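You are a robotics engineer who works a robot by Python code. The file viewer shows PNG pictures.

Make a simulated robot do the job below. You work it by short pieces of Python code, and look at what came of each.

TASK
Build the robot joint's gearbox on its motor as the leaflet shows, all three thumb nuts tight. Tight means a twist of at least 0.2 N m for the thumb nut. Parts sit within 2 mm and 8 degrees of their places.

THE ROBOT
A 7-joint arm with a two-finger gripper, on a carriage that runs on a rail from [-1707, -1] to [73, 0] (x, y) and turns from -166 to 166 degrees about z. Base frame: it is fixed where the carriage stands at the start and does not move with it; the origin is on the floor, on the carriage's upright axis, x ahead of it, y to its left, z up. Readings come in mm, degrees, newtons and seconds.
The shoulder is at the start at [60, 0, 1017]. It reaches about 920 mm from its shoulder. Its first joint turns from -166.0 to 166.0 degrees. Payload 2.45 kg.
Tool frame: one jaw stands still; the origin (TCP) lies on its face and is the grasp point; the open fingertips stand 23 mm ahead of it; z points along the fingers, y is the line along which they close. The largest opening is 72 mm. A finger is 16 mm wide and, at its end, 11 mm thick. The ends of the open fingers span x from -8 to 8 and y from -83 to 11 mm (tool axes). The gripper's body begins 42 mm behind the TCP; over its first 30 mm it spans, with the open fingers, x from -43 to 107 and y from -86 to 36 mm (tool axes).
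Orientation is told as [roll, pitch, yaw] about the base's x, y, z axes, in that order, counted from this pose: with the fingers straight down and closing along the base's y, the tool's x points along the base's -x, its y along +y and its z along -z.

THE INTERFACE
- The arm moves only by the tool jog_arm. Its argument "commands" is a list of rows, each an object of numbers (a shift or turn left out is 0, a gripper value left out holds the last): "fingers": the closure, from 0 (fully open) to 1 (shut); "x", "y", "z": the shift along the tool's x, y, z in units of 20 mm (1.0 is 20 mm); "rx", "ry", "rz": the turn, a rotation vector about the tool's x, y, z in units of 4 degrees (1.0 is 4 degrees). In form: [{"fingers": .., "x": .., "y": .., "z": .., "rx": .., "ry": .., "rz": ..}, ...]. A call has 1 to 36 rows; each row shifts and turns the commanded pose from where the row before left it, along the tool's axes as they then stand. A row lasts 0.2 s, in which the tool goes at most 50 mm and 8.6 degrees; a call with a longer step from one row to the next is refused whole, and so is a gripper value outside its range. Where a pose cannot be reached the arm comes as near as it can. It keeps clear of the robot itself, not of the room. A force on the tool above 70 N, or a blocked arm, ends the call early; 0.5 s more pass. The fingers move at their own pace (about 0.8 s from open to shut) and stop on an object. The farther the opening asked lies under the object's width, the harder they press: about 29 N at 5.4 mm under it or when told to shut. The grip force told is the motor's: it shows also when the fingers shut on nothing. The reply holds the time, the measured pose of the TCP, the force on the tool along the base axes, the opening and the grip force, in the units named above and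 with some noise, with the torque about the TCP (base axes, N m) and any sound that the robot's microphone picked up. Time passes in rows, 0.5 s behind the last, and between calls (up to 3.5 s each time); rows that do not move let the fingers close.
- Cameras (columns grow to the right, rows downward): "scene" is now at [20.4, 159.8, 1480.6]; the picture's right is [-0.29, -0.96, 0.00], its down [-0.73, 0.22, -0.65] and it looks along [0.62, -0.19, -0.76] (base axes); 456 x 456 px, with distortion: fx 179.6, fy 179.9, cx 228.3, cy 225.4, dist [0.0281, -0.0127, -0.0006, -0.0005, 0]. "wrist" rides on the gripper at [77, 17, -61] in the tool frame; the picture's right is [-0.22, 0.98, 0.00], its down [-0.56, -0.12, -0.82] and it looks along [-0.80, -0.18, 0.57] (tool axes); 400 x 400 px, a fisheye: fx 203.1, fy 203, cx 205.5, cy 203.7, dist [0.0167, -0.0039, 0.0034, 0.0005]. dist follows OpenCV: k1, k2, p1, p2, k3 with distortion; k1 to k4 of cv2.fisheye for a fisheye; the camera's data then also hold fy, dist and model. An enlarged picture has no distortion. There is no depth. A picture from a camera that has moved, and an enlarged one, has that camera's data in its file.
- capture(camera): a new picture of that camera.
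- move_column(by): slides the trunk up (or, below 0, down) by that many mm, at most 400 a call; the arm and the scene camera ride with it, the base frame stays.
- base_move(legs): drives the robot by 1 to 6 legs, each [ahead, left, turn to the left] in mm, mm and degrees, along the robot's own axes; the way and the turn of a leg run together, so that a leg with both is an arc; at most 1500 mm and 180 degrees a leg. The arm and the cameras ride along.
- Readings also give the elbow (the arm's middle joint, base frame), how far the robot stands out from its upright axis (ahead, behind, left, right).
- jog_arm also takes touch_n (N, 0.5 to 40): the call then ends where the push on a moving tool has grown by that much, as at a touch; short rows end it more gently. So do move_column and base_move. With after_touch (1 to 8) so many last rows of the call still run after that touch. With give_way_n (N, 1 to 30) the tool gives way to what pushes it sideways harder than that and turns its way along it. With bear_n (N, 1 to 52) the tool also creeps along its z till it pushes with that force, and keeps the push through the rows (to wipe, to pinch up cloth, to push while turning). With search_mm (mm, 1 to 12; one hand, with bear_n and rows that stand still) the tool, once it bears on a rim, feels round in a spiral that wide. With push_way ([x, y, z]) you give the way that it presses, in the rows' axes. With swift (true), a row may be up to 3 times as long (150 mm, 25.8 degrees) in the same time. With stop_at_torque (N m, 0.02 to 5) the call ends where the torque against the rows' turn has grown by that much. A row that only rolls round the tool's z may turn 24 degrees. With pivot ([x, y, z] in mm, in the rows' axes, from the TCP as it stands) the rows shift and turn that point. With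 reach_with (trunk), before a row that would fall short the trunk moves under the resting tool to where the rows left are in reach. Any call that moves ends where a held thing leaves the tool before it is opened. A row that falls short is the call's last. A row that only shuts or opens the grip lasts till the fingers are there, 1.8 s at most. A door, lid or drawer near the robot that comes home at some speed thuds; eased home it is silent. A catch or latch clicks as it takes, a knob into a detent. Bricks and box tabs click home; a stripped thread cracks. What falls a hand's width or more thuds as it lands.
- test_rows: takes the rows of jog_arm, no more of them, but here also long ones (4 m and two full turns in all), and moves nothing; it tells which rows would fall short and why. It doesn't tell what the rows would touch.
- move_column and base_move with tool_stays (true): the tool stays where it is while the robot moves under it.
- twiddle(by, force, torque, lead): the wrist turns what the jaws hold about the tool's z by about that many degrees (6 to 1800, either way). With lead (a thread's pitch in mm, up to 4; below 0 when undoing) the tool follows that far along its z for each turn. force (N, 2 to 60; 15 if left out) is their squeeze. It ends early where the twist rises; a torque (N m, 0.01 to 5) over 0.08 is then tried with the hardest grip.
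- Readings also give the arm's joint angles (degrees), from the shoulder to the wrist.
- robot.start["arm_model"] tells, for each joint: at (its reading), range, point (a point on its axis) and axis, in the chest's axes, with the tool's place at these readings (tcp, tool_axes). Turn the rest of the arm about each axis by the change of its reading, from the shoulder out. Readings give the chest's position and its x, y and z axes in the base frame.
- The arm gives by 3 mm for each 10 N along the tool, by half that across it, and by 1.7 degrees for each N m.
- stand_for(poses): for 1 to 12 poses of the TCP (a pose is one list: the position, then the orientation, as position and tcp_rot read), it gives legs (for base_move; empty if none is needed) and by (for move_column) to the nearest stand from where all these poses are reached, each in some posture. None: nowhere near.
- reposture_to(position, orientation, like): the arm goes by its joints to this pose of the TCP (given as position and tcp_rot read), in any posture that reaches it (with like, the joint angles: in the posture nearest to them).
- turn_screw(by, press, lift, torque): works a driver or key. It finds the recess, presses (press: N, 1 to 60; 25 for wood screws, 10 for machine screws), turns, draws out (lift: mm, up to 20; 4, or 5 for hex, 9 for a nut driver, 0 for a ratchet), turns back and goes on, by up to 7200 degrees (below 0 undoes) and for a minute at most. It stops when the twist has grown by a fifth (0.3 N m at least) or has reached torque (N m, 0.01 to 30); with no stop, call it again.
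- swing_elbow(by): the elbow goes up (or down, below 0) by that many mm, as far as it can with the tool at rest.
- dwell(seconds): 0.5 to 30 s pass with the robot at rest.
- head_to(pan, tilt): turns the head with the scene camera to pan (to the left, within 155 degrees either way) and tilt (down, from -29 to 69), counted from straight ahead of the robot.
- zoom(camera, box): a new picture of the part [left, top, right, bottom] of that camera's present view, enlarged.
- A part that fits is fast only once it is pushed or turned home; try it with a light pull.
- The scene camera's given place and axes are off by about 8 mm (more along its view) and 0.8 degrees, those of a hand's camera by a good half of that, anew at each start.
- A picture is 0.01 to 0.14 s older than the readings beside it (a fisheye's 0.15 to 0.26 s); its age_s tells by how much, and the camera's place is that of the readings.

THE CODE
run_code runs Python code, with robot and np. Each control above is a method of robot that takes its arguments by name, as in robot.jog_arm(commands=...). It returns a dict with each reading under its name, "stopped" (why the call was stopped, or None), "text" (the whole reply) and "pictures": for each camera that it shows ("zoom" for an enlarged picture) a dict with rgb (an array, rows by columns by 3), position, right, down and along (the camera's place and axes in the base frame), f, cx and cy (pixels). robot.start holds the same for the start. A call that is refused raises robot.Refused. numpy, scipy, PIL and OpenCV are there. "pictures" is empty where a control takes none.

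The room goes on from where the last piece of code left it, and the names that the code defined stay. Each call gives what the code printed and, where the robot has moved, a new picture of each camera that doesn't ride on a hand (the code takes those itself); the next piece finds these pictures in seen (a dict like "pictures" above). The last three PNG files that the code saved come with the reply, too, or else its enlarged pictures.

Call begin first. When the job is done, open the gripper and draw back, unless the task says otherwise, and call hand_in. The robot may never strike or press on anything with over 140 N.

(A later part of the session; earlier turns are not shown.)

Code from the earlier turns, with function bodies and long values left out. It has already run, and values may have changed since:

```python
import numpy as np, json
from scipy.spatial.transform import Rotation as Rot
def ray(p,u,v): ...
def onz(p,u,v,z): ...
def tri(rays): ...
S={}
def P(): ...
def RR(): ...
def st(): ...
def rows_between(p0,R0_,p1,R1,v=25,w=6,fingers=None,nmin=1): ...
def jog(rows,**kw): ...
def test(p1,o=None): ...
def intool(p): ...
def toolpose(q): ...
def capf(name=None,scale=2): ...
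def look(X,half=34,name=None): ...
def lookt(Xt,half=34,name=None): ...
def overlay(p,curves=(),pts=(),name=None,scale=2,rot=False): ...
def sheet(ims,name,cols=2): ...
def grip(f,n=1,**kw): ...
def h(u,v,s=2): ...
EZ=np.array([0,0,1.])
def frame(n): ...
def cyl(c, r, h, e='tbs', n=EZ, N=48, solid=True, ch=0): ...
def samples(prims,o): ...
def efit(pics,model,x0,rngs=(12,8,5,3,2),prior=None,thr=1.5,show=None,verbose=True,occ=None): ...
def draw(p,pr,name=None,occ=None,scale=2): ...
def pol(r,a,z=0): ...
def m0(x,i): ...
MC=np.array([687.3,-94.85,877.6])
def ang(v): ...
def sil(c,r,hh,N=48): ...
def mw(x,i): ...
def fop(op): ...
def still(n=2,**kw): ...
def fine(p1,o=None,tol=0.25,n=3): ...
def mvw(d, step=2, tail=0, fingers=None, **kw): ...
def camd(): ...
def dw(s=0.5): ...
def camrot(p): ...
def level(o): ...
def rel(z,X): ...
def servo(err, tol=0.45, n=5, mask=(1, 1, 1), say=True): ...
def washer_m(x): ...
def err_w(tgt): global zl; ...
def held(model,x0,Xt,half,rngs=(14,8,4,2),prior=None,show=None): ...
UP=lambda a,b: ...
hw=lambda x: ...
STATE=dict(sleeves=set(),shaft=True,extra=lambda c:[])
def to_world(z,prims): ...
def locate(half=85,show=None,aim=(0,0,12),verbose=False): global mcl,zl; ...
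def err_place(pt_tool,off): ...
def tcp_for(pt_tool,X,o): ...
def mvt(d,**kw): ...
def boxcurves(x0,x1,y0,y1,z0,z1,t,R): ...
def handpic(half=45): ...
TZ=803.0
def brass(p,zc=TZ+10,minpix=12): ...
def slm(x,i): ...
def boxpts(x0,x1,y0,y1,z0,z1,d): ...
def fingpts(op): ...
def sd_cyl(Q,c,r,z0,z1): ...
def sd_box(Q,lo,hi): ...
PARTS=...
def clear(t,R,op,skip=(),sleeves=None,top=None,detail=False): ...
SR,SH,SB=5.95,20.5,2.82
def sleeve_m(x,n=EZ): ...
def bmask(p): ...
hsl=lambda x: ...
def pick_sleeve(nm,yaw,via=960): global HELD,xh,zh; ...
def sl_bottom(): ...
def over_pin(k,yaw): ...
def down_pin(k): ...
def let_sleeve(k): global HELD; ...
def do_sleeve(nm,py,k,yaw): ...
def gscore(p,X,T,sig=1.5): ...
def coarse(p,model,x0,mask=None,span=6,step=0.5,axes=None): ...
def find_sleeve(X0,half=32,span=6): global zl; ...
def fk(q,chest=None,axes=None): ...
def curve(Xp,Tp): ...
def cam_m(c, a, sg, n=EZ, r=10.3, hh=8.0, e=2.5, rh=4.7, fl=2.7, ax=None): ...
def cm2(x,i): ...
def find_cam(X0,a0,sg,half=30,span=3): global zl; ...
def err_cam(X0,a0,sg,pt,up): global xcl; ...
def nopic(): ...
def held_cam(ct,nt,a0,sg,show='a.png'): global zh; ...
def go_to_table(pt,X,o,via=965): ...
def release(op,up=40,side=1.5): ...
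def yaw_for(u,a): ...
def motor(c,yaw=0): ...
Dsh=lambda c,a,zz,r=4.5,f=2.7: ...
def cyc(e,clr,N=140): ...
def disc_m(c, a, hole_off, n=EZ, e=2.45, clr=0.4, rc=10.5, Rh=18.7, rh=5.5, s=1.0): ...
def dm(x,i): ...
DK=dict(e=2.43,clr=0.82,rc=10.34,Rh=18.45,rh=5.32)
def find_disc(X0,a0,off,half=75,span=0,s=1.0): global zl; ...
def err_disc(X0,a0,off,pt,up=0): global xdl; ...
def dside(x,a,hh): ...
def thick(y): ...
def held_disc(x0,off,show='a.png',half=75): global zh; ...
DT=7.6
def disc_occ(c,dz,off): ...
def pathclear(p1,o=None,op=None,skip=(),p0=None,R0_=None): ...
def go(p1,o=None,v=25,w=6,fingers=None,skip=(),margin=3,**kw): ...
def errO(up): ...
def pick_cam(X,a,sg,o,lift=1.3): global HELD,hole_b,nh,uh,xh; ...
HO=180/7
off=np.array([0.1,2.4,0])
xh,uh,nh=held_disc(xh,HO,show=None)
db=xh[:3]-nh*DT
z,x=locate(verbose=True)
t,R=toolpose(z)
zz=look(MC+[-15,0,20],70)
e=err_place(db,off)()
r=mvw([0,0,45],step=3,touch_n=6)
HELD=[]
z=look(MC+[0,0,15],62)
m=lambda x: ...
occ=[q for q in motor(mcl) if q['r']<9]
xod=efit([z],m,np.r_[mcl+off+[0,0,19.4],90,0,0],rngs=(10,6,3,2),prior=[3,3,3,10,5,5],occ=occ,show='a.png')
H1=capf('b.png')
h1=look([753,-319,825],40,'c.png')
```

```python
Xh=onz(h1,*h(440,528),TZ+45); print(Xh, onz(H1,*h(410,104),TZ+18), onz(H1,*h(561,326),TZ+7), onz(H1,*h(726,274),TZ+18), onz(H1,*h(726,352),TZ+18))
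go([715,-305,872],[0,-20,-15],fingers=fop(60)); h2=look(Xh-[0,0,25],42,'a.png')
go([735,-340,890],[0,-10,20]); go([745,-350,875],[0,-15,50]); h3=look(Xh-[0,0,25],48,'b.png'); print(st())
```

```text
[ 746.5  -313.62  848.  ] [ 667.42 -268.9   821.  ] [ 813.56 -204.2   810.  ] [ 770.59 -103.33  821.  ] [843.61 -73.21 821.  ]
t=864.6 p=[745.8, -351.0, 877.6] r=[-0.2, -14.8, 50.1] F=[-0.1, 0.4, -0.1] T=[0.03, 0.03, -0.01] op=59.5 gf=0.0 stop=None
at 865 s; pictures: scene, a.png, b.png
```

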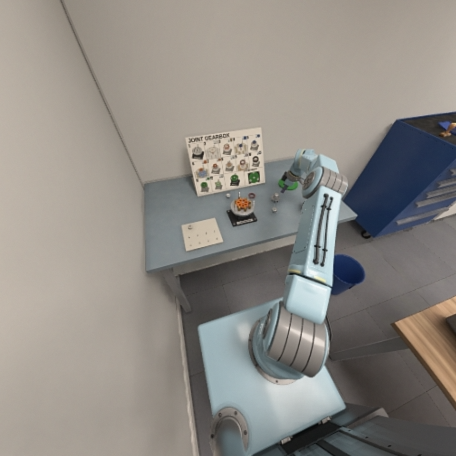

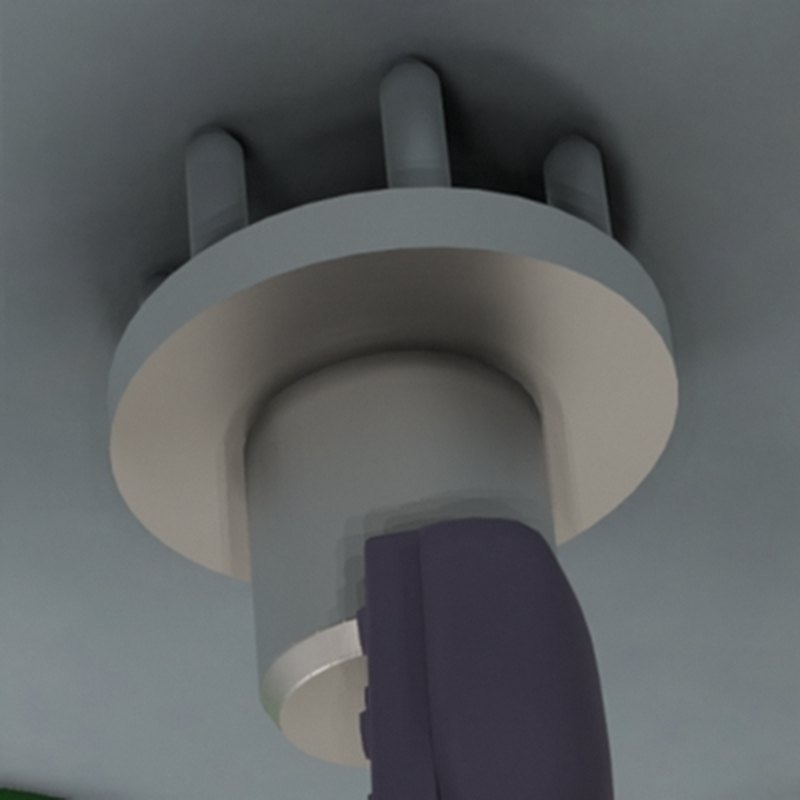

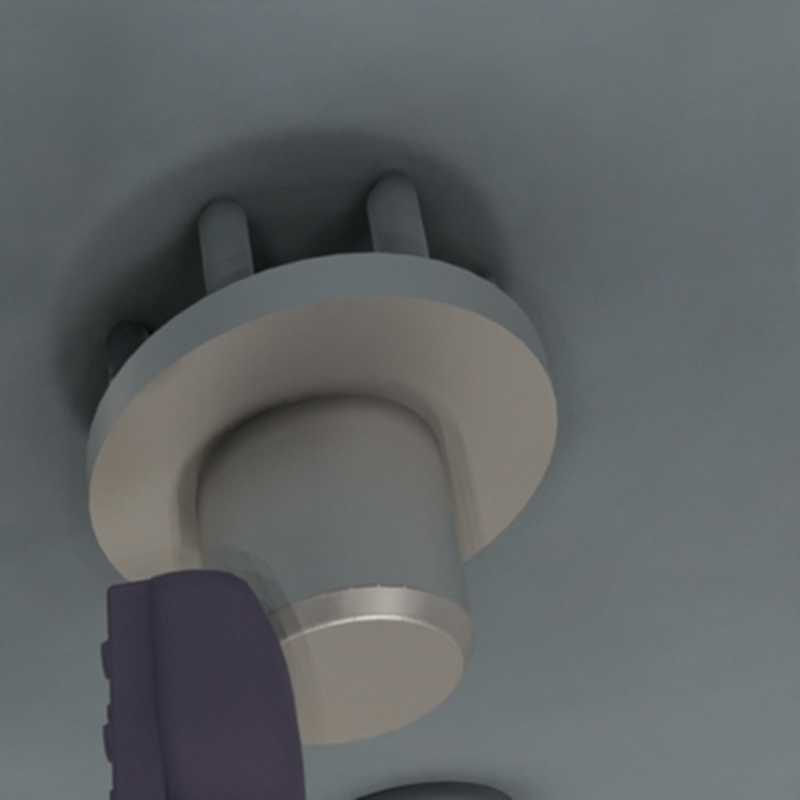

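```python
Xt,e=tri([ray(h1,*h(440,528)),ray(h3,*h(360,680))]); print(Xt,e)
for z,uvs in[(h2,[(215,150),(411,82),(575,155)]),(h3,[(224,218),(392,195)]),(h1,[(370,165),(513,152)])]:
    for uv in uvs:
        d=onz(z,*h(*uv),TZ)-Xt; print(np.round([np.hypot(*d[:2]),ang(d)],1),end=' ')
print()
for zz in(820,823,826): print([round(np.hypot(*(onz(z,*h(*uv),zz)-Xt)[:2]),1) for z,uv in[(h1,(250,350)),(h1,(667,380)),(h1,(440,200)),(h2,(430,247)),(h2,(110,440)),(h2,(678,395))]])
nopic()
```

```text
[ 748.08 -314.24  846.66] [0.37436038351475315, 0.37436038351497014]
[  17.5 -156.6] [ 16.9 146.9] [18.1 91.9] [  17.8 -103.6] [  16.6 -159.4] [  18.1 -158.2] [ 17.7 147.5] 
[np.float64(23.8), np.float64(23.4), np.float64(21.3), np.float64(19.1), np.float64(23.8), np.float64(24.1)]
[np.float64(23.2), np.float64(23.6), np.float64(23.2), np.float64(22.6), np.float64(23.6), np.float64(23.2)]
[np.float64(22.9), np.float64(23.9), np.float64(25.0), np.float64(26.1), np.float64(24.1), np.float64(23.1)]
at 865 s; pictures: a.png
```

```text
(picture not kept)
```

```python
def hub_m(c,a,n=EZ,Rf=23.4,tf=4.5,rs=12.3,hs=23.3,ch=1.5,Rp=18.45,rp=2.45,Lp=15.5):
    # c: centre of the flange's top
    A,B,N=frame(n);c=np.array(c)
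    pr=[cyl(c,Rf,tf,'tb',n=n,N=90),cyl(c+N*hs,rs-ch,ch,'t',n=n),cyl(c+N*(hs-ch),rs,hs-ch,'s',n=n)]
    for k in range(7):
        b=np.radians(a+k*360/7);q=cyl(c-N*tf+Rp*(np.cos(b)*A+np.sin(b)*B),rp,Lp-2,'s',n=n);q['m']=14;pr.append(q)
    return pr
def hm(x,i): return hub_m(x[:3]+x[11+3*i:14+3*i],x[3],Rf=x[4],tf=x[5],rs=x[6],hs=x[7],ch=x[8],Rp=x[9],rp=x[10])
x0=np.r_[748.1,-314.3,823.2,148,23.4,4.5,12.3,23.3,1.5,18.45,2.45,np.zeros(9)]
xhub=efit([h1,h2,h3],hm,x0,rngs=(14,10,6,4,3,2),prior=[3,3,1,10,1,1,1,2,1,1,.5]+[.6]*9,thr=0.8,show='a.png')
```

```text
fit [748.88, -314.7, 822.95, 147.94, 23.47, 5.05, 12.52, 23.86, 1.5, 18.52, 2.34, -0.05, 0.17, -0.81, -0.24, -0.01, 0.08, 0.79, -0.18, 0.12] sd [1.06, 0.52, 0.79, 0.06, 0.17, 0.05, 0.1, 0.18, 0.05, 0.14, 0.02, 0.66, 0.64, 0.89, 0.66, 0.59, 0.58, 0.75, 0.88, 0.59] n [207, 192, 182] med 0.12
at 865 s; pictures: a.png
```

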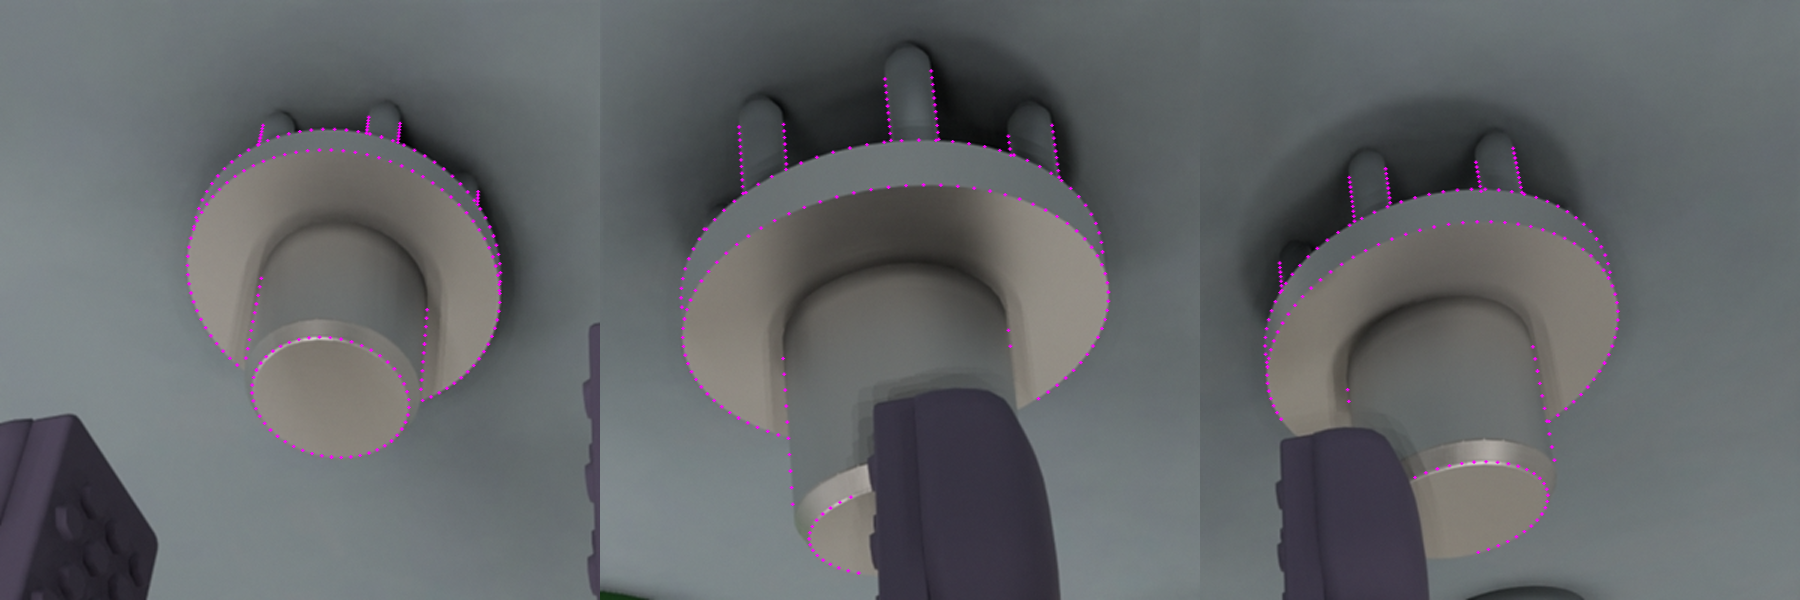

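```python
HK=dict(Rf=23.45,tf=5.04,rs=12.5,hs=23.85,ch=1.5,Rp=18.5,rp=2.34,Lp=15.0)
XH=xhub[:3].copy(); aH=xhub[3]; o=[0,0,aH-180]
PARTS['hub']=(list(XH[:2]),24,44);PARTS['nutC']=([667.4,-268.9],12,19);PARTS['nutA']=([770.6,-103.3],12,19);PARTS['nutB']=([843.6,-73.2],12,19);PARTS['bearing']=([813.6,-204.2],19,8)
def find_hub(X0,a0,span=0):
    global zl
    zl=look(np.array(X0),58);m=lambda x:hub_m(x[:3],x[3],**HK);x0=np.r_[X0,a0]
    if span: x0=coarse(zl,m,x0,span=span)
    return efit([zl],m,x0,rngs=(10,6,4,2,2),prior=[5,5,3,5],thr=0.8,verbose=False)
def err_obj(find,pt,up=0):
    def g():
        global xl
        xl=find();t,R=toolpose(zl);return xl[:3]+[0,0,up]-(t+R@np.array(pt))
    return g
go([740,-330,910],[0,0,0],fingers=fop(33)); go(tcp_for([-0.4,-14,54],XH,o),o); level(o); print(S['joint angles'])
fh=lambda:find_hub(XH,aH,3)
servo(err_obj(fh,[-0.4,-14,49]),tol=0.6,n=3); print(xl)
r=mvw([0,0,-25],step=2,touch_n=3); dw(); print(r['stopped'])
servo(err_obj(fh,[-0.4,-12.6,24]),tol=0.6,n=2); ct=rel(zl,xl[:3]); ut=toolpose(zl)[1].T@pol(1,xl[3]); print(ct)
grip(1,2); print(st()); mvw([0,0,25],step=4); dw(); PARTS.pop('hub')
def held_gen(mfun,x0,Xt,half,prior=(3,3,3,5,3,3),show='a.png',thr=1.0,rngs=(12,8,5,3,2,2)):
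    global zh
    zh=intool(lookt(Xt,half));m=lambda x:mfun(x[:3],x[3],UP(x[4],x[5]))
    x=efit([zh],m,x0,rngs=rngs,prior=list(prior),show=show,thr=thr)
    A,B,N=frame(UP(x[4],x[5]));u=np.cos(np.radians(x[3]))*A+np.sin(np.radians(x[3]))*B
    return x,u,N
hubf=lambda c,a,n:hub_m(c,a,n,**HK)
xh,uh,nh=held_gen(hubf,np.r_[ct[0],-11.6,ct[2],180,0,0],[0,-12,24],60); print(ut,uh,nh)
```

```text
[23.6, 65.0, -5.8, 49.3, -16.4, 77.8, -18.3]
  err [ 1.33  0.39 -5.17]
  err [-0.16 -0.19 -0.32]
[ 750.24 -314.28  823.27  148.02]
None
  err [-1.73 -1.26 -0.95]
  err [ 0.5  -0.43  0.13]
  err [-0.24  0.73  0.16]
[  0.19 -12.1   23.84]
t=880.5 p=[756.6, -304.9, 846.3] r=[-0.1, -0.1, -32.0] F=[0.0, 0.5, 0.1] T=[0.0, 0.0, -0.02] op=23.9 gf=28.6 stop=None
fit [0.37, -11.59, 23.49, 180.15, -0.9, -0.22] sd [0.08, 0.05, 0.19, 0.5, 0.24, 0.21] n [122] med 0.15
[ 1. -0. -0.] [ 1.   -0.   -0.02] [-0.02 -0.   -1.  ]
at 883 s; pictures: scene, a.png
```

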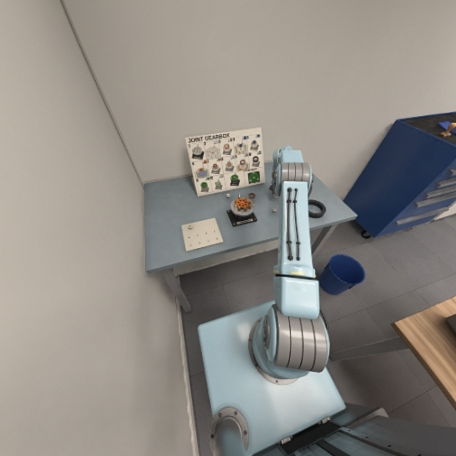

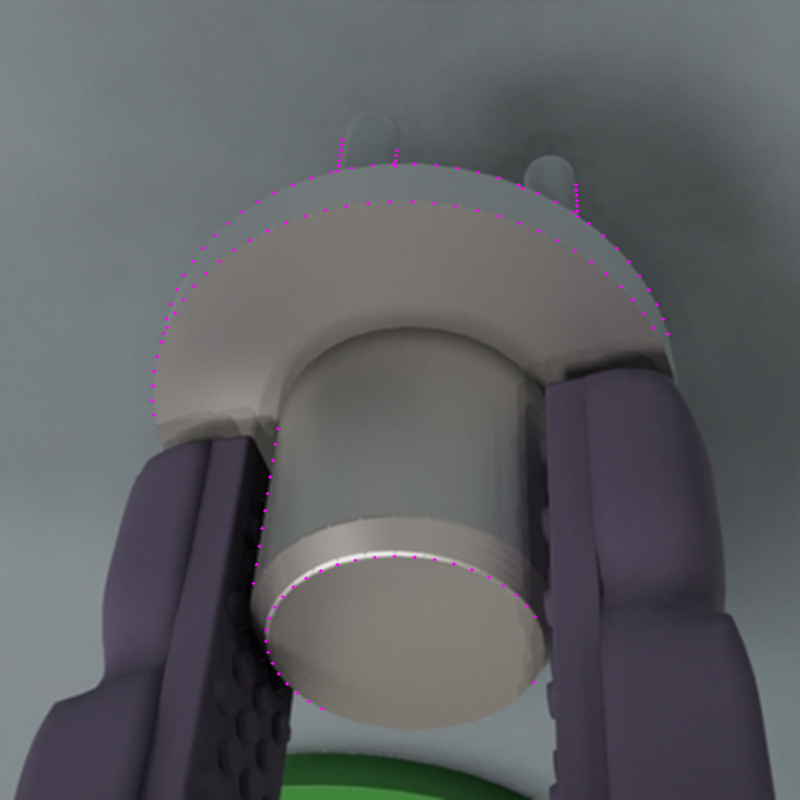

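```python
hb=np.array([0.25,-11.6,43.7]); HELD=[cyl([0.25,-11.6,23.7],23.6,5,'',n=[0,0,-1]),cyl([0.25,-11.6,0],12.5,24,'',n=[0,0,-1]),cyl([0.25,-11.6,28],21,15.7,'',n=[0,0,-1])]
yw=yaw_for(np.array([1,0,0.]),115.15+360/7); o=[0,0,yw]; off=np.array([0,-0.05,0]); print(yw)
go([750,-305,990]); go(tcp_for(hb,MC+off+[0,0,68],o),o); go(tcp_for(hb,MC+off+[0,0,30],o),o); level(o)
servo(err_place(hb,off+[0,0,27]),tol=0.5,n=2)
r=mvw([0,0,-5],step=1,touch_n=4); dw(); print(r['stopped'])
servo(err_place(hb,off+[0,0,22]),tol=0.4,n=4); draw(zl,motor(mcl),'b.png',occ=to_world(zl,HELD))
r=mvw([0,0,-22],step=1,touch_n=4); dw(); e=err_place(hb,off+[0,0,4.5])(); print(bool(r['stopped']),e,st())
z=look(MC+[0,0,25],70,'a.png')
```

```text
-13.421428571428578
  err [ 0.06  0.59 -2.33]
  err [ 0.02  0.53 -0.52]
  err [ 0.33 -0.04 -0.12]
None
  err [0.09 0.04 0.02]
True [ 0.43  0.08 -0.39] t=900.6 p=[691.4, -82.5, 926.0] r=[0.1, 0.2, -13.4] F=[-1.0, 0.1, 0.1] T=[-0.03, -0.01, -0.02] op=23.9 gf=28.0 stop=None
at 901 s; pictures: scene, b.png, a.png
```

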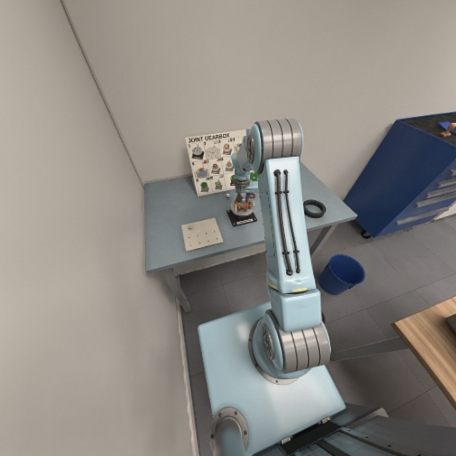

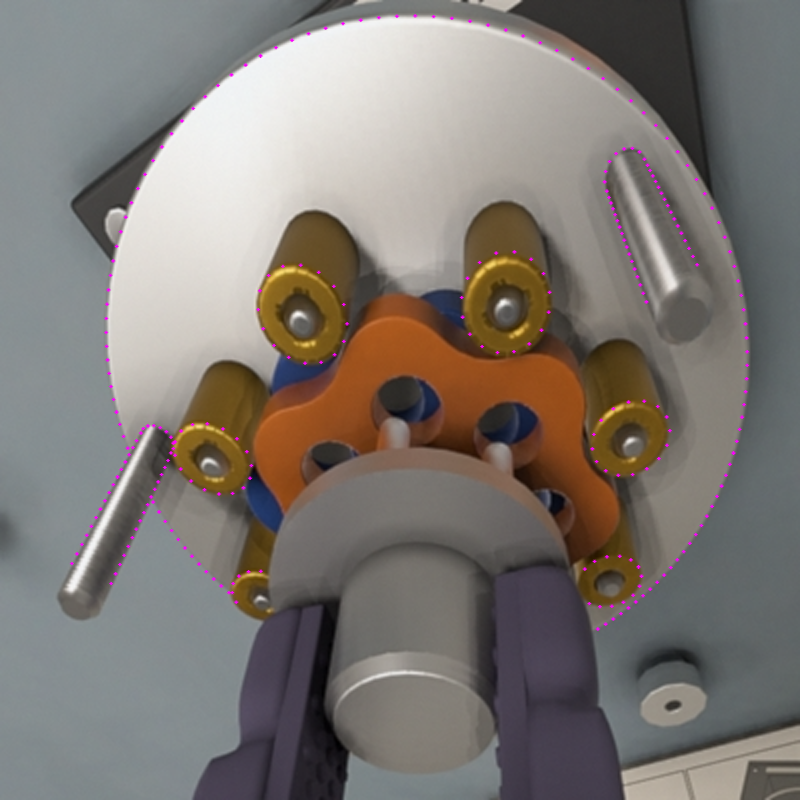

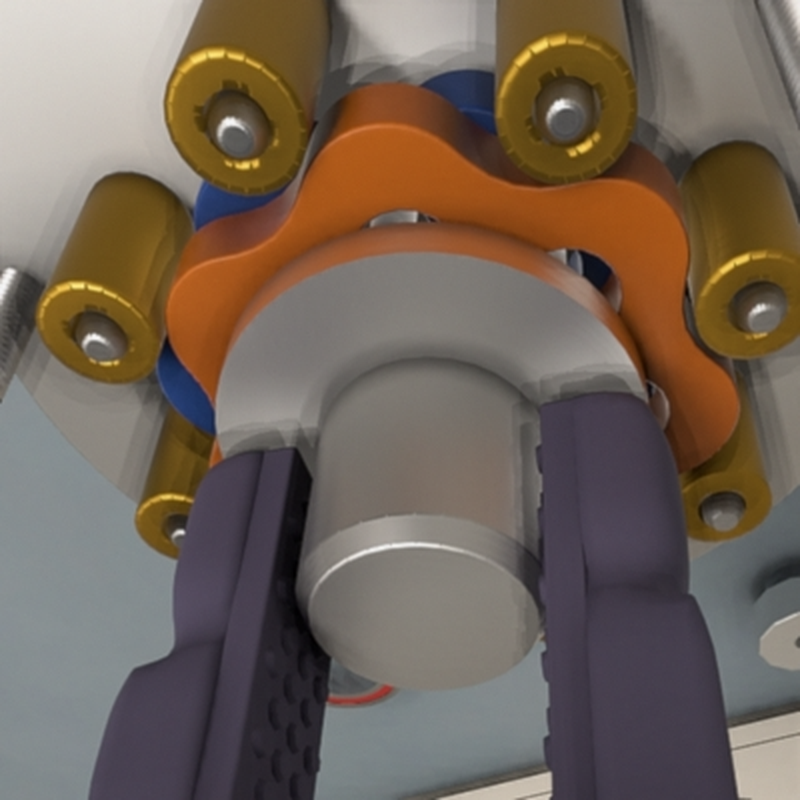

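```python
grip(fop(30),2); mvt([0,1.5,0]); r=mvw([0,0,55],step=4,touch_n=6); dw(); HELD=[]
STATE['shaft']=False
STATE['extra']=lambda c:disc_occ(c,11.8,np.array([0.1,-2.3,0]))+disc_occ(c,19.5,np.array([0.1,2.3,0]))+[cyl(c+[0,0,24.6],23.5,5,''),cyl(c+[0,0,48.5],12.5,24,'')]
locate(verbose=True); z=look(MC+[0,0,30],55)
x=efit([z],lambda x:hub_m(x[:3],115,**HK)[:3],mcl+[0,0,24.6],rngs=(8,5,3,2),prior=[2,2,2],show='a.png'); print(x-mcl); HUBC=x-mcl
PARTS['hubtop']=(list(MC[:2]),12.5,MC[2]+49-TZ)
XBe=np.array([813.6,-204.2,810]); go([780,-180,985],[0,0,0],fingers=fop(46)); go([785,-185,880],[0,0,10]); b1=look(XBe,36)
o=[0,0,70]; t=tcp_for([0,-20,45],XBe,o); print(test(t-[0,0,30],o)); go(t,o); b2=look(XBe,50); print(S['joint angles'])
sheet([overlay(b1,scale=1.5),overlay(b2,scale=1.5)],'b.png')
```

```text
fit [688.62, -95.07, 877.8, 0.23] sd [0.04, 0.04, 0.12, 0.08] n [345] med 0.28
fit [688.35, -95.25, 902.8] sd [0.05, 0.05, 0.14] n [172] med 0.21
[-0.27 -0.18 25.  ]
every row is in reach
[21.7, 66.5, 13.7, 51.0, -35.2, 75.2, -100.9]
at 916 s; pictures: scene, a.png, b.png
```

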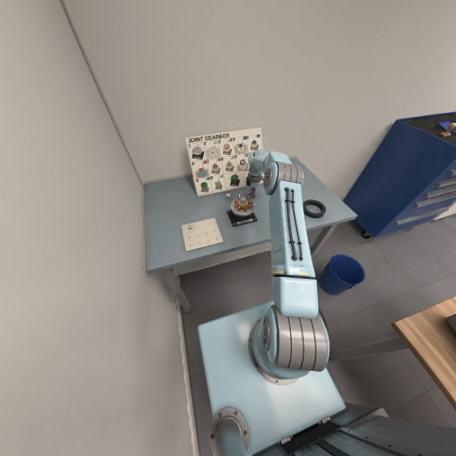

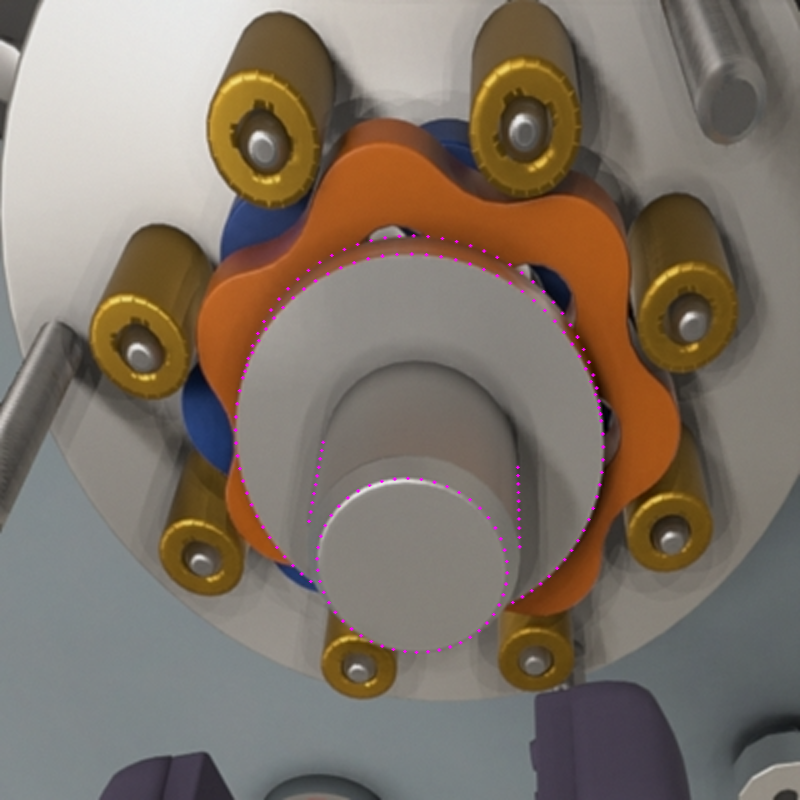

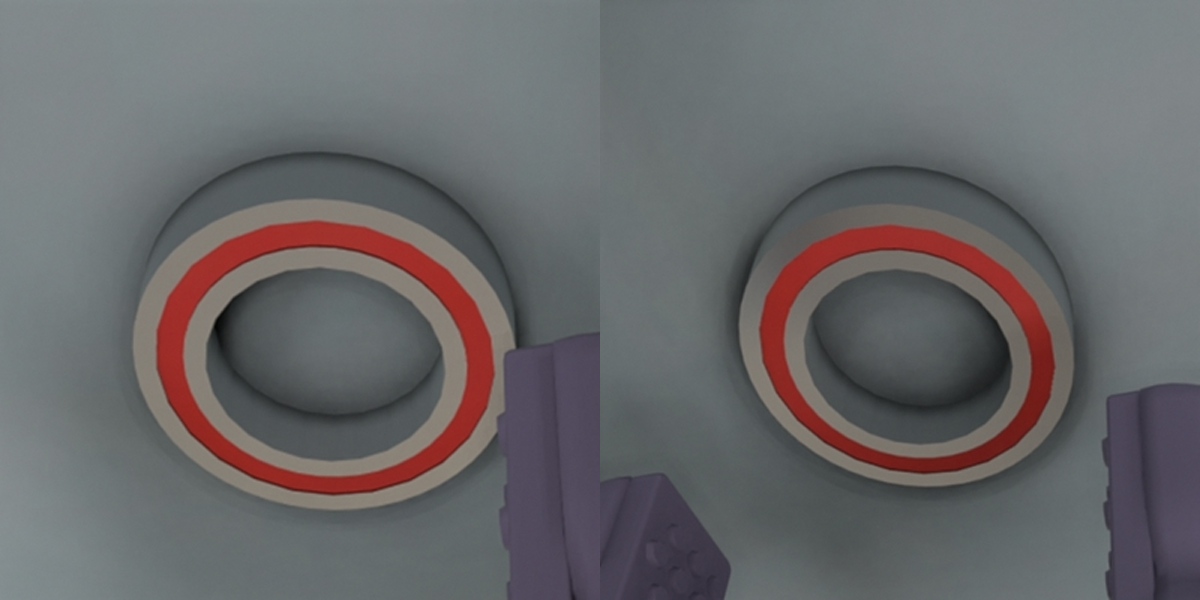

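```python
def bear_m(c,n=EZ,R=21,hh=9,r1=18.4,r2=15.4,ri=12.9):
    return [cyl(c,R,hh,'tb',n=n,N=72),cyl(c,r1,0,'h',n=n,N=60),cyl(c,r2,0,'h',n=n,N=60),cyl(c,ri,0,'h',n=n,N=60)]
X,e=tri([ray(b1,*h(325,364,1.5)),ray(b2,*h(307,355,1.5))]); print(X,e)
bm=lambda x,i:bear_m(x[:3]+x[8:11]*(1 if i else -1),EZ,*x[3:8])
x0=np.r_[X[:2],811.8,21,9,18.4,15.4,12.9,0,0,0]
a=coarse(b1,lambda x:bm(x,0),x0,span=3)[:3];b=coarse(b2,lambda x:bm(x,0),x0,span=3)[:3];print(a,b); x0[:3]=(a+b)/2;x0[8:]=(b-a)/2
xbe=efit([b1,b2],bm,x0,rngs=(7,5,3,2),prior=[5,5,1,1,1,1,1,1,.6,.6,.5],show='a.png')
```

```text
[ 818.07 -203.63  809.23] [0.3020839437217705, 0.3020839437218457]
[ 817.57 -203.13  811.8 ] [ 817.07 -204.13  811.8 ]
fit [817.26, -203.52, 811.52, 20.26, 7.95, 17.84, 15.03, 12.64, 0.0, -0.23, -0.24] sd [0.93, 0.22, 1.35, 0.24, 0.11, 0.21, 0.18, 0.15, 0.26, 0.42, 0.15] n [271, 280] med 0.14
at 916 s; pictures: a.png
```

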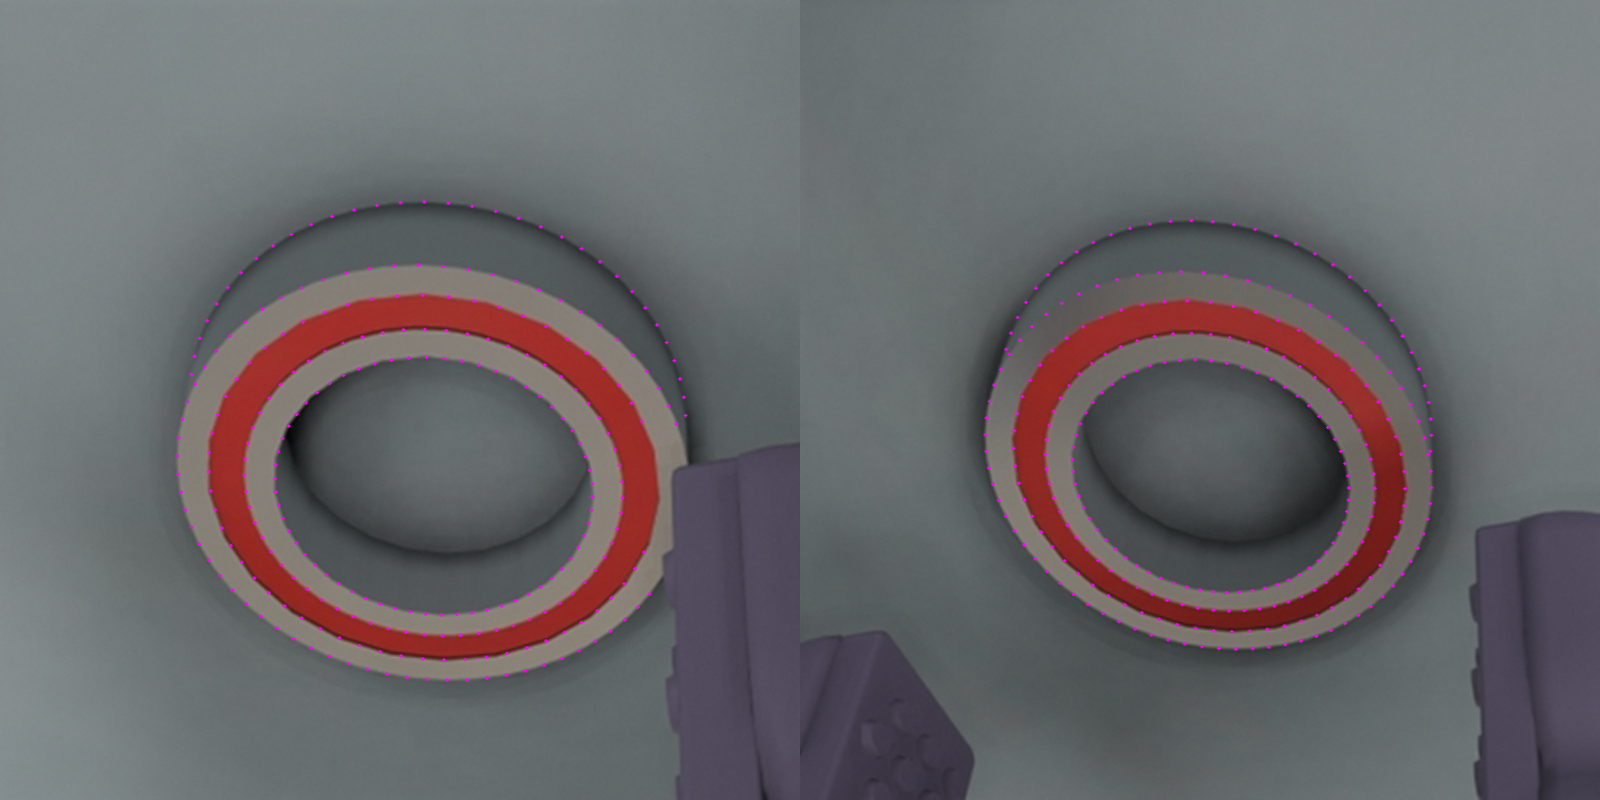

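```python
BS=1.008; XBe=np.array([817.6,-203.3,810.8])
def bear_s(c,n=EZ): return bear_m(c,n,*(xbe[3:8]*BS))
def find_bear():
    global zl
    zl=look(XBe,60);m=lambda x:bear_s(x[:3]);x0=coarse(zl,m,XBe,span=3)
    return efit([zl],m,x0,rngs=(6,4,2,2),prior=[5,5,3],verbose=False)
grip(fop(49),2); go(tcp_for([-0.4,-22,25],XBe,o),o,skip=('bearing',)); level(o)
servo(err_obj(find_bear,[-0.4,-22,24]),tol=0.6,n=3)
r=mvw([0,0,-15],step=1,touch_n=3); dw(); print(bool(r['stopped']),st())
x=find_bear(); ct=rel(zl,x); print('table at tool z',ct[2]+xbe[4]*BS,ct)
e=err_obj(find_bear,[-0.4,-20.7,12.5])(); mvw([np.clip(e[0],-2,2),np.clip(e[1],-2,2),1.6]); dw()
x=find_bear(); ct=rel(zl,x); grip(fop(32),3); print(st()); mvw([0,0,25],step=4); dw(); PARTS.pop('bearing')
xh,uh,nh=held_gen(lambda c,a,n:bear_s(c,n),np.r_[ct[0],-19.6,ct[2],0,0,0],[0,-20,16],56); print(ct)
```

```text
err [-0.34  0.92 -0.83]
  err [-0.67 -0.02 -0.81]
  err [-0.65 -0.02  0.19]
  err [ 0.31 -0.31  0.19]
True t=925.0 p=[797.0, -195.9, 823.1] r=[-0.1, -0.5, 70.1] F=[-0.2, -0.7, 0.1] T=[0.0, 0.03, 0.01] op=49.0 gf=0.1 stop=None
table at tool z 20.478751324234064 [ -0.64 -22.39  12.46]
t=927.4 p=[799.2, -196.1, 825.4] r=[-0.2, -0.5, 70.1] F=[0.3, 0.4, 0.6] T=[0.0, -0.01, -0.02] op=39.6 gf=28.4 stop=None
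fit [-0.57, -19.46, 13.59, -0.0, -0.6, -0.15] sd [0.06, 0.03, 0.07, 7.0, 0.1, 0.1] n [260] med 0.11
[ -0.6  -21.16  13.56]
at 930 s; pictures: scene, a.png
```

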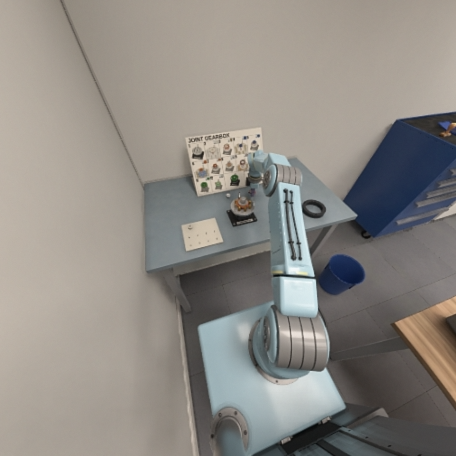

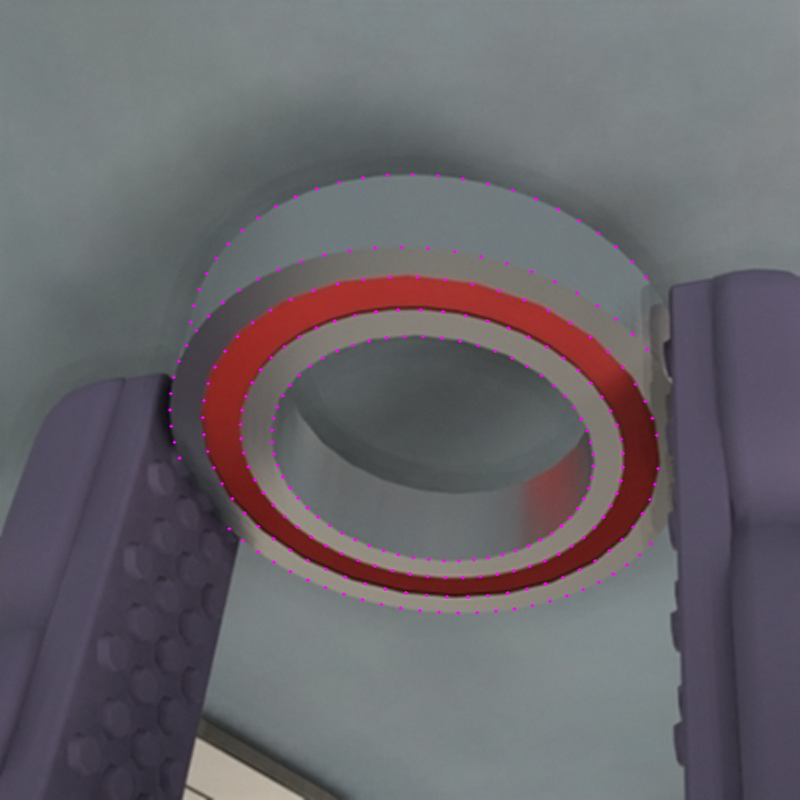

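```python
bb=xh[:3]+[0.05,0,8.0]; HELD=[cyl(xh[:3],20.5,8,'',n=[0,0,-1])]; o=[0,0,0]; off=np.array([-0.15,-0.1,0])
go([795,-195,990]); go(tcp_for(bb,MC+off+[0,0,85],o),o); go(tcp_for(bb,MC+off+[0,0,56],o),o); level(o)
servo(err_place(bb,off+[0,0,51.5]),tol=0.4,n=4); draw(zl,motor(mcl),'b.png',occ=to_world(zl,HELD))
r=mvw([0,0,-30],step=1,touch_n=5); dw(); e=err_place(bb,off+[0,0,25])(); print(bool(r['stopped']),e,st())
z=look(MC+[0,0,35],62,'a.png')
```

```text
err [ 1.51  0.14 -3.79]
  err [ 0.09  0.58 -0.36]
  err [-0.25 -0.4   0.31]
  err [-0.23 -0.4   0.34]
  err [ 0.03  0.51 -0.56]
True [ -0.24   0.55 -21.01] t=946.0 p=[687.9, -74.6, 946.0] r=[0.3, 0.4, -0.3] F=[1.2, 0.8, -0.1] T=[-0.01, 0.01, -0.02] op=39.7 gf=28.2 stop=None
at 946 s; pictures: scene, b.png, a.png
```

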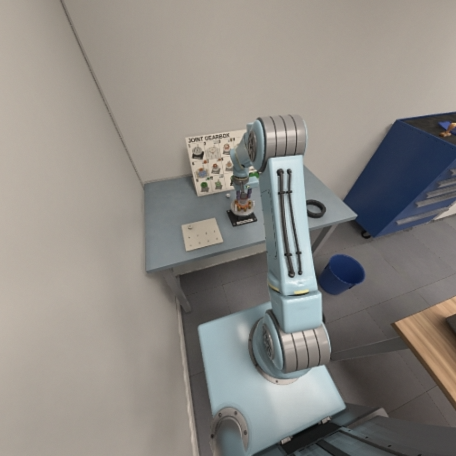

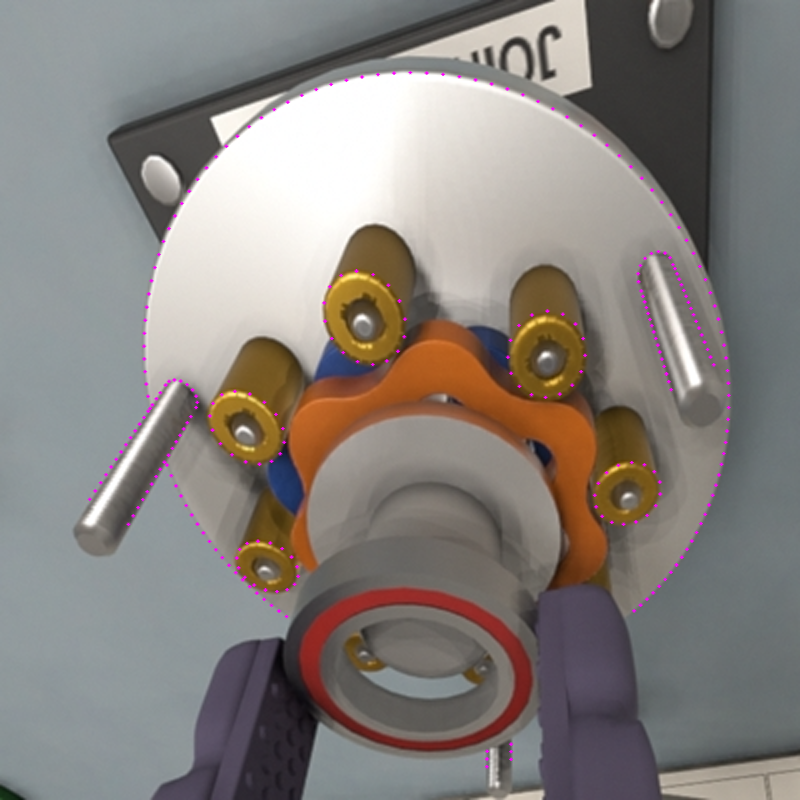

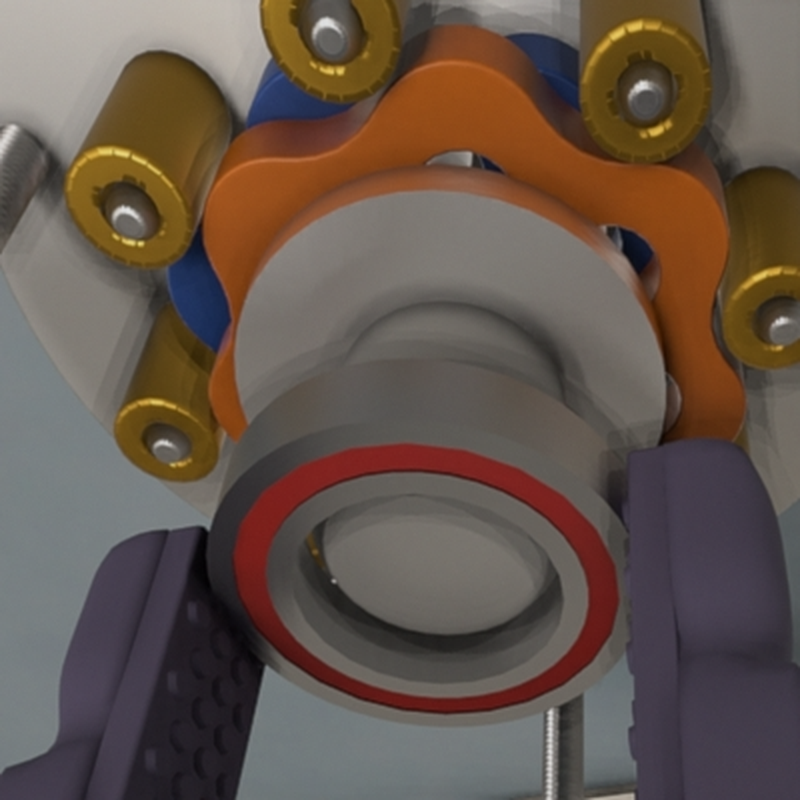

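```python
zh=intool(lookt([0,-20,16],56)); best=None
for a in(-15,-8,0,8,15):
    x=efit([zh],lambda x:bear_s(x[:3],UP(x[3],x[4])),np.r_[xh[:3]+[a*0.1,0,0],a,0],rngs=(14,10,6,4,2,2),prior=[3,3,3,10,5],verbose=False)
    s=gscore(zh,*samples(bear_s(x[:3],UP(x[3],x[4])),zh['position'])[:2]); print(x,s)
    if best is None or s>best[0]: best=(s,x)
x=best[1]; draw(zh,bear_s(x[:3],UP(x[3],x[4])),'a.png')
z,m_=locate(); t,R=toolpose(z); n_=R@UP(x[3],x[4]); print('bottom centre',t+R@x[:3]-8*n_-m_[:3],n_)
```

```text
[ -2.37 -19.84  13.88 -11.72  -1.04] 2.052021500575188
[ -2.88 -20.1   14.63  -3.94  -0.17] 2.424940382777438
[ -0.58 -19.46  13.6   -0.65  -0.16] 3.2111371989195394
[  1.43 -18.57  13.05   4.18   1.64] 2.3629444557616934
[  1.2  -19.06  12.32  10.56  -3.53] 2.134762099584304
bottom centre [ 0.06 -0.63 46.  ] [ 0.02 -0.01  1.  ]
at 946 s; pictures: a.png
```

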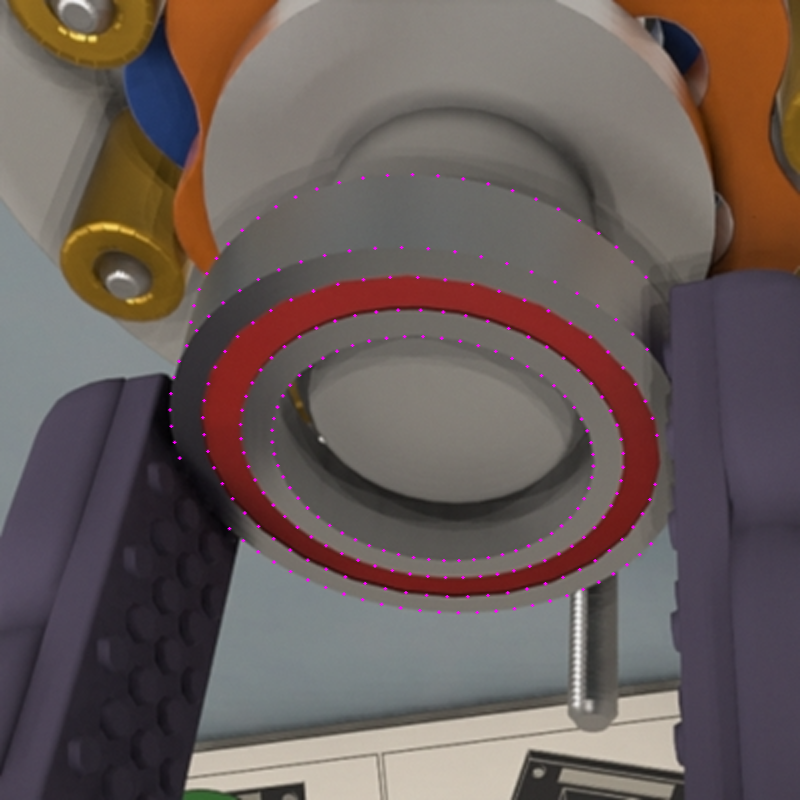

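```python
def upright(nt,pt,yaw=None):
    # turn about a held point so that the held axis stands upright
    R=RR(); n_=R@nt; ax=np.cross(n_,EZ); R1=Rot.from_rotvec(ax).as_matrix()@R
    p1=P()+R@pt-R1@pt; jog(rows_between(P(),R,p1,R1,w=1)); dw()
upright(UP(-0.4,-0.1),bb); e=err_place(bb,off+[0,0,25])(); print(e,st())
mvw([e[0],e[1],0]); dw(); print(err_place(bb,off+[0,0,25])(),st())
r=mvw([0,0,-26],step=1,touch_n=7); dw(); e=err_place(bb,off+[0,0,25])(); print(bool(r['stopped']),e,st())
z=look(MC+[0,0,35],62,'a.png')
```

```text
[ -0.12  -0.4  -20.94] t=947.1 p=[685.9, -74.2, 945.0] r=[-0.4, -0.5, -0.4] F=[-0.6, -0.3, -0.1] T=[0.0, 0.0, -0.01] op=39.7 gf=28.7 stop=None
[  0.15   0.45 -20.79] t=948.0 p=[686.9, -74.2, 944.9] r=[-0.4, -0.5, -0.4] F=[0.5, 0.0, -0.2] T=[0.02, -0.02, 0.04] op=39.7 gf=28.0 stop=None
True [ 0.3   0.5  -0.04] t=954.2 p=[686.2, -74.5, 924.2] r=[-0.4, -0.4, -0.4] F=[-0.2, -0.1, 0.2] T=[0.02, -0.01, 0.0] op=39.7 gf=29.1 stop=None
at 954 s; pictures: scene, a.png
```

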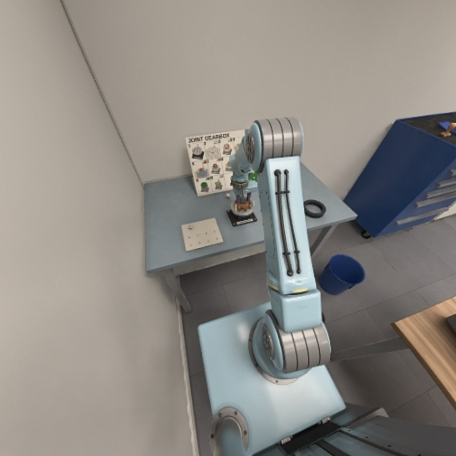

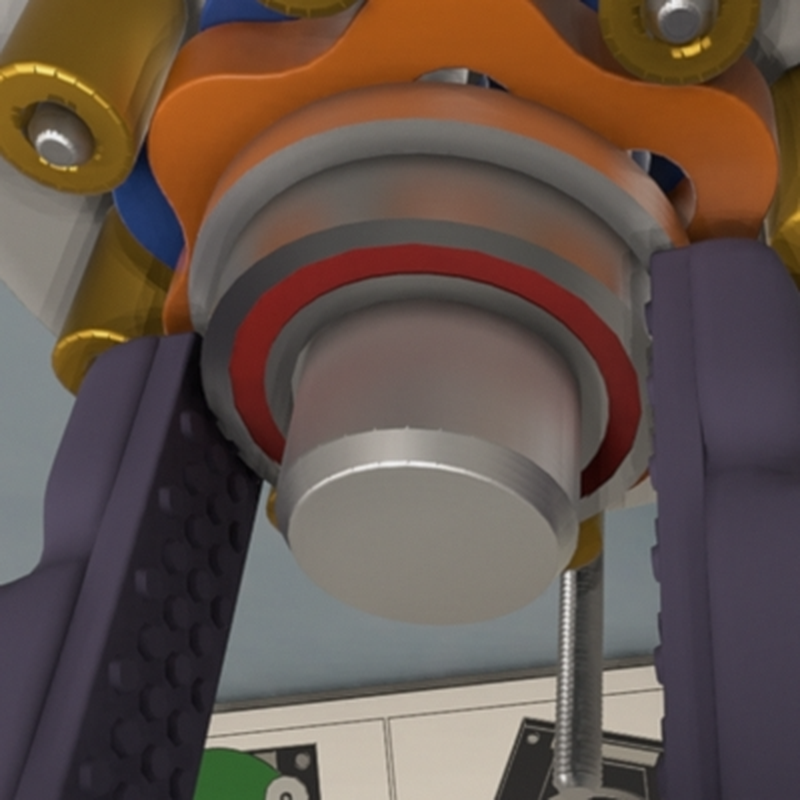

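```python
grip(fop(45),2); mvt([0,1.5,0]); r=mvw([0,0,55],step=4,touch_n=6); dw(); HELD=[]
_ex=STATE['extra']; STATE['extra']=lambda c,_ex=_ex:_ex(c)+[cyl(c+[0,0,33],20.4,8,'')]
locate(verbose=True); z=look(MC+[0,0,30],50)
x=efit([z],lambda x:bear_s(x[:3]),mcl+[0,0,33],rngs=(8,5,3,2),prior=[2,2,2],occ=[cyl(mcl+[0,0,49],12.5,24,'')],verbose=False); print('bearing',x-mcl)
XR=np.array([615,-467,828.])
go([650,-300,990],[0,0,0],fingers=fop(30)); go([620,-450,950],[0,0,0]); r1=look(XR,80,'a.png'); F1=capf()
go([610,-460,950],[0,0,-60]); r2=look(XR,80,'b.png'); F2=capf('c.png'); print(S['joint angles'],S['stands out'])
```

```text
fit [687.79, -95.1, 877.57, 0.07] sd [0.04, 0.04, 0.13, 0.08] n [359] med 0.32
bearing [-0.05 -0.69 33.07]
[37.2, 54.9, -15.3, 59.2, -8.9, 79.8, -14.5] [598.0, 1987.0, 225.0, 519.0]
at 968 s; pictures: scene, a.png, b.png, c.png
```

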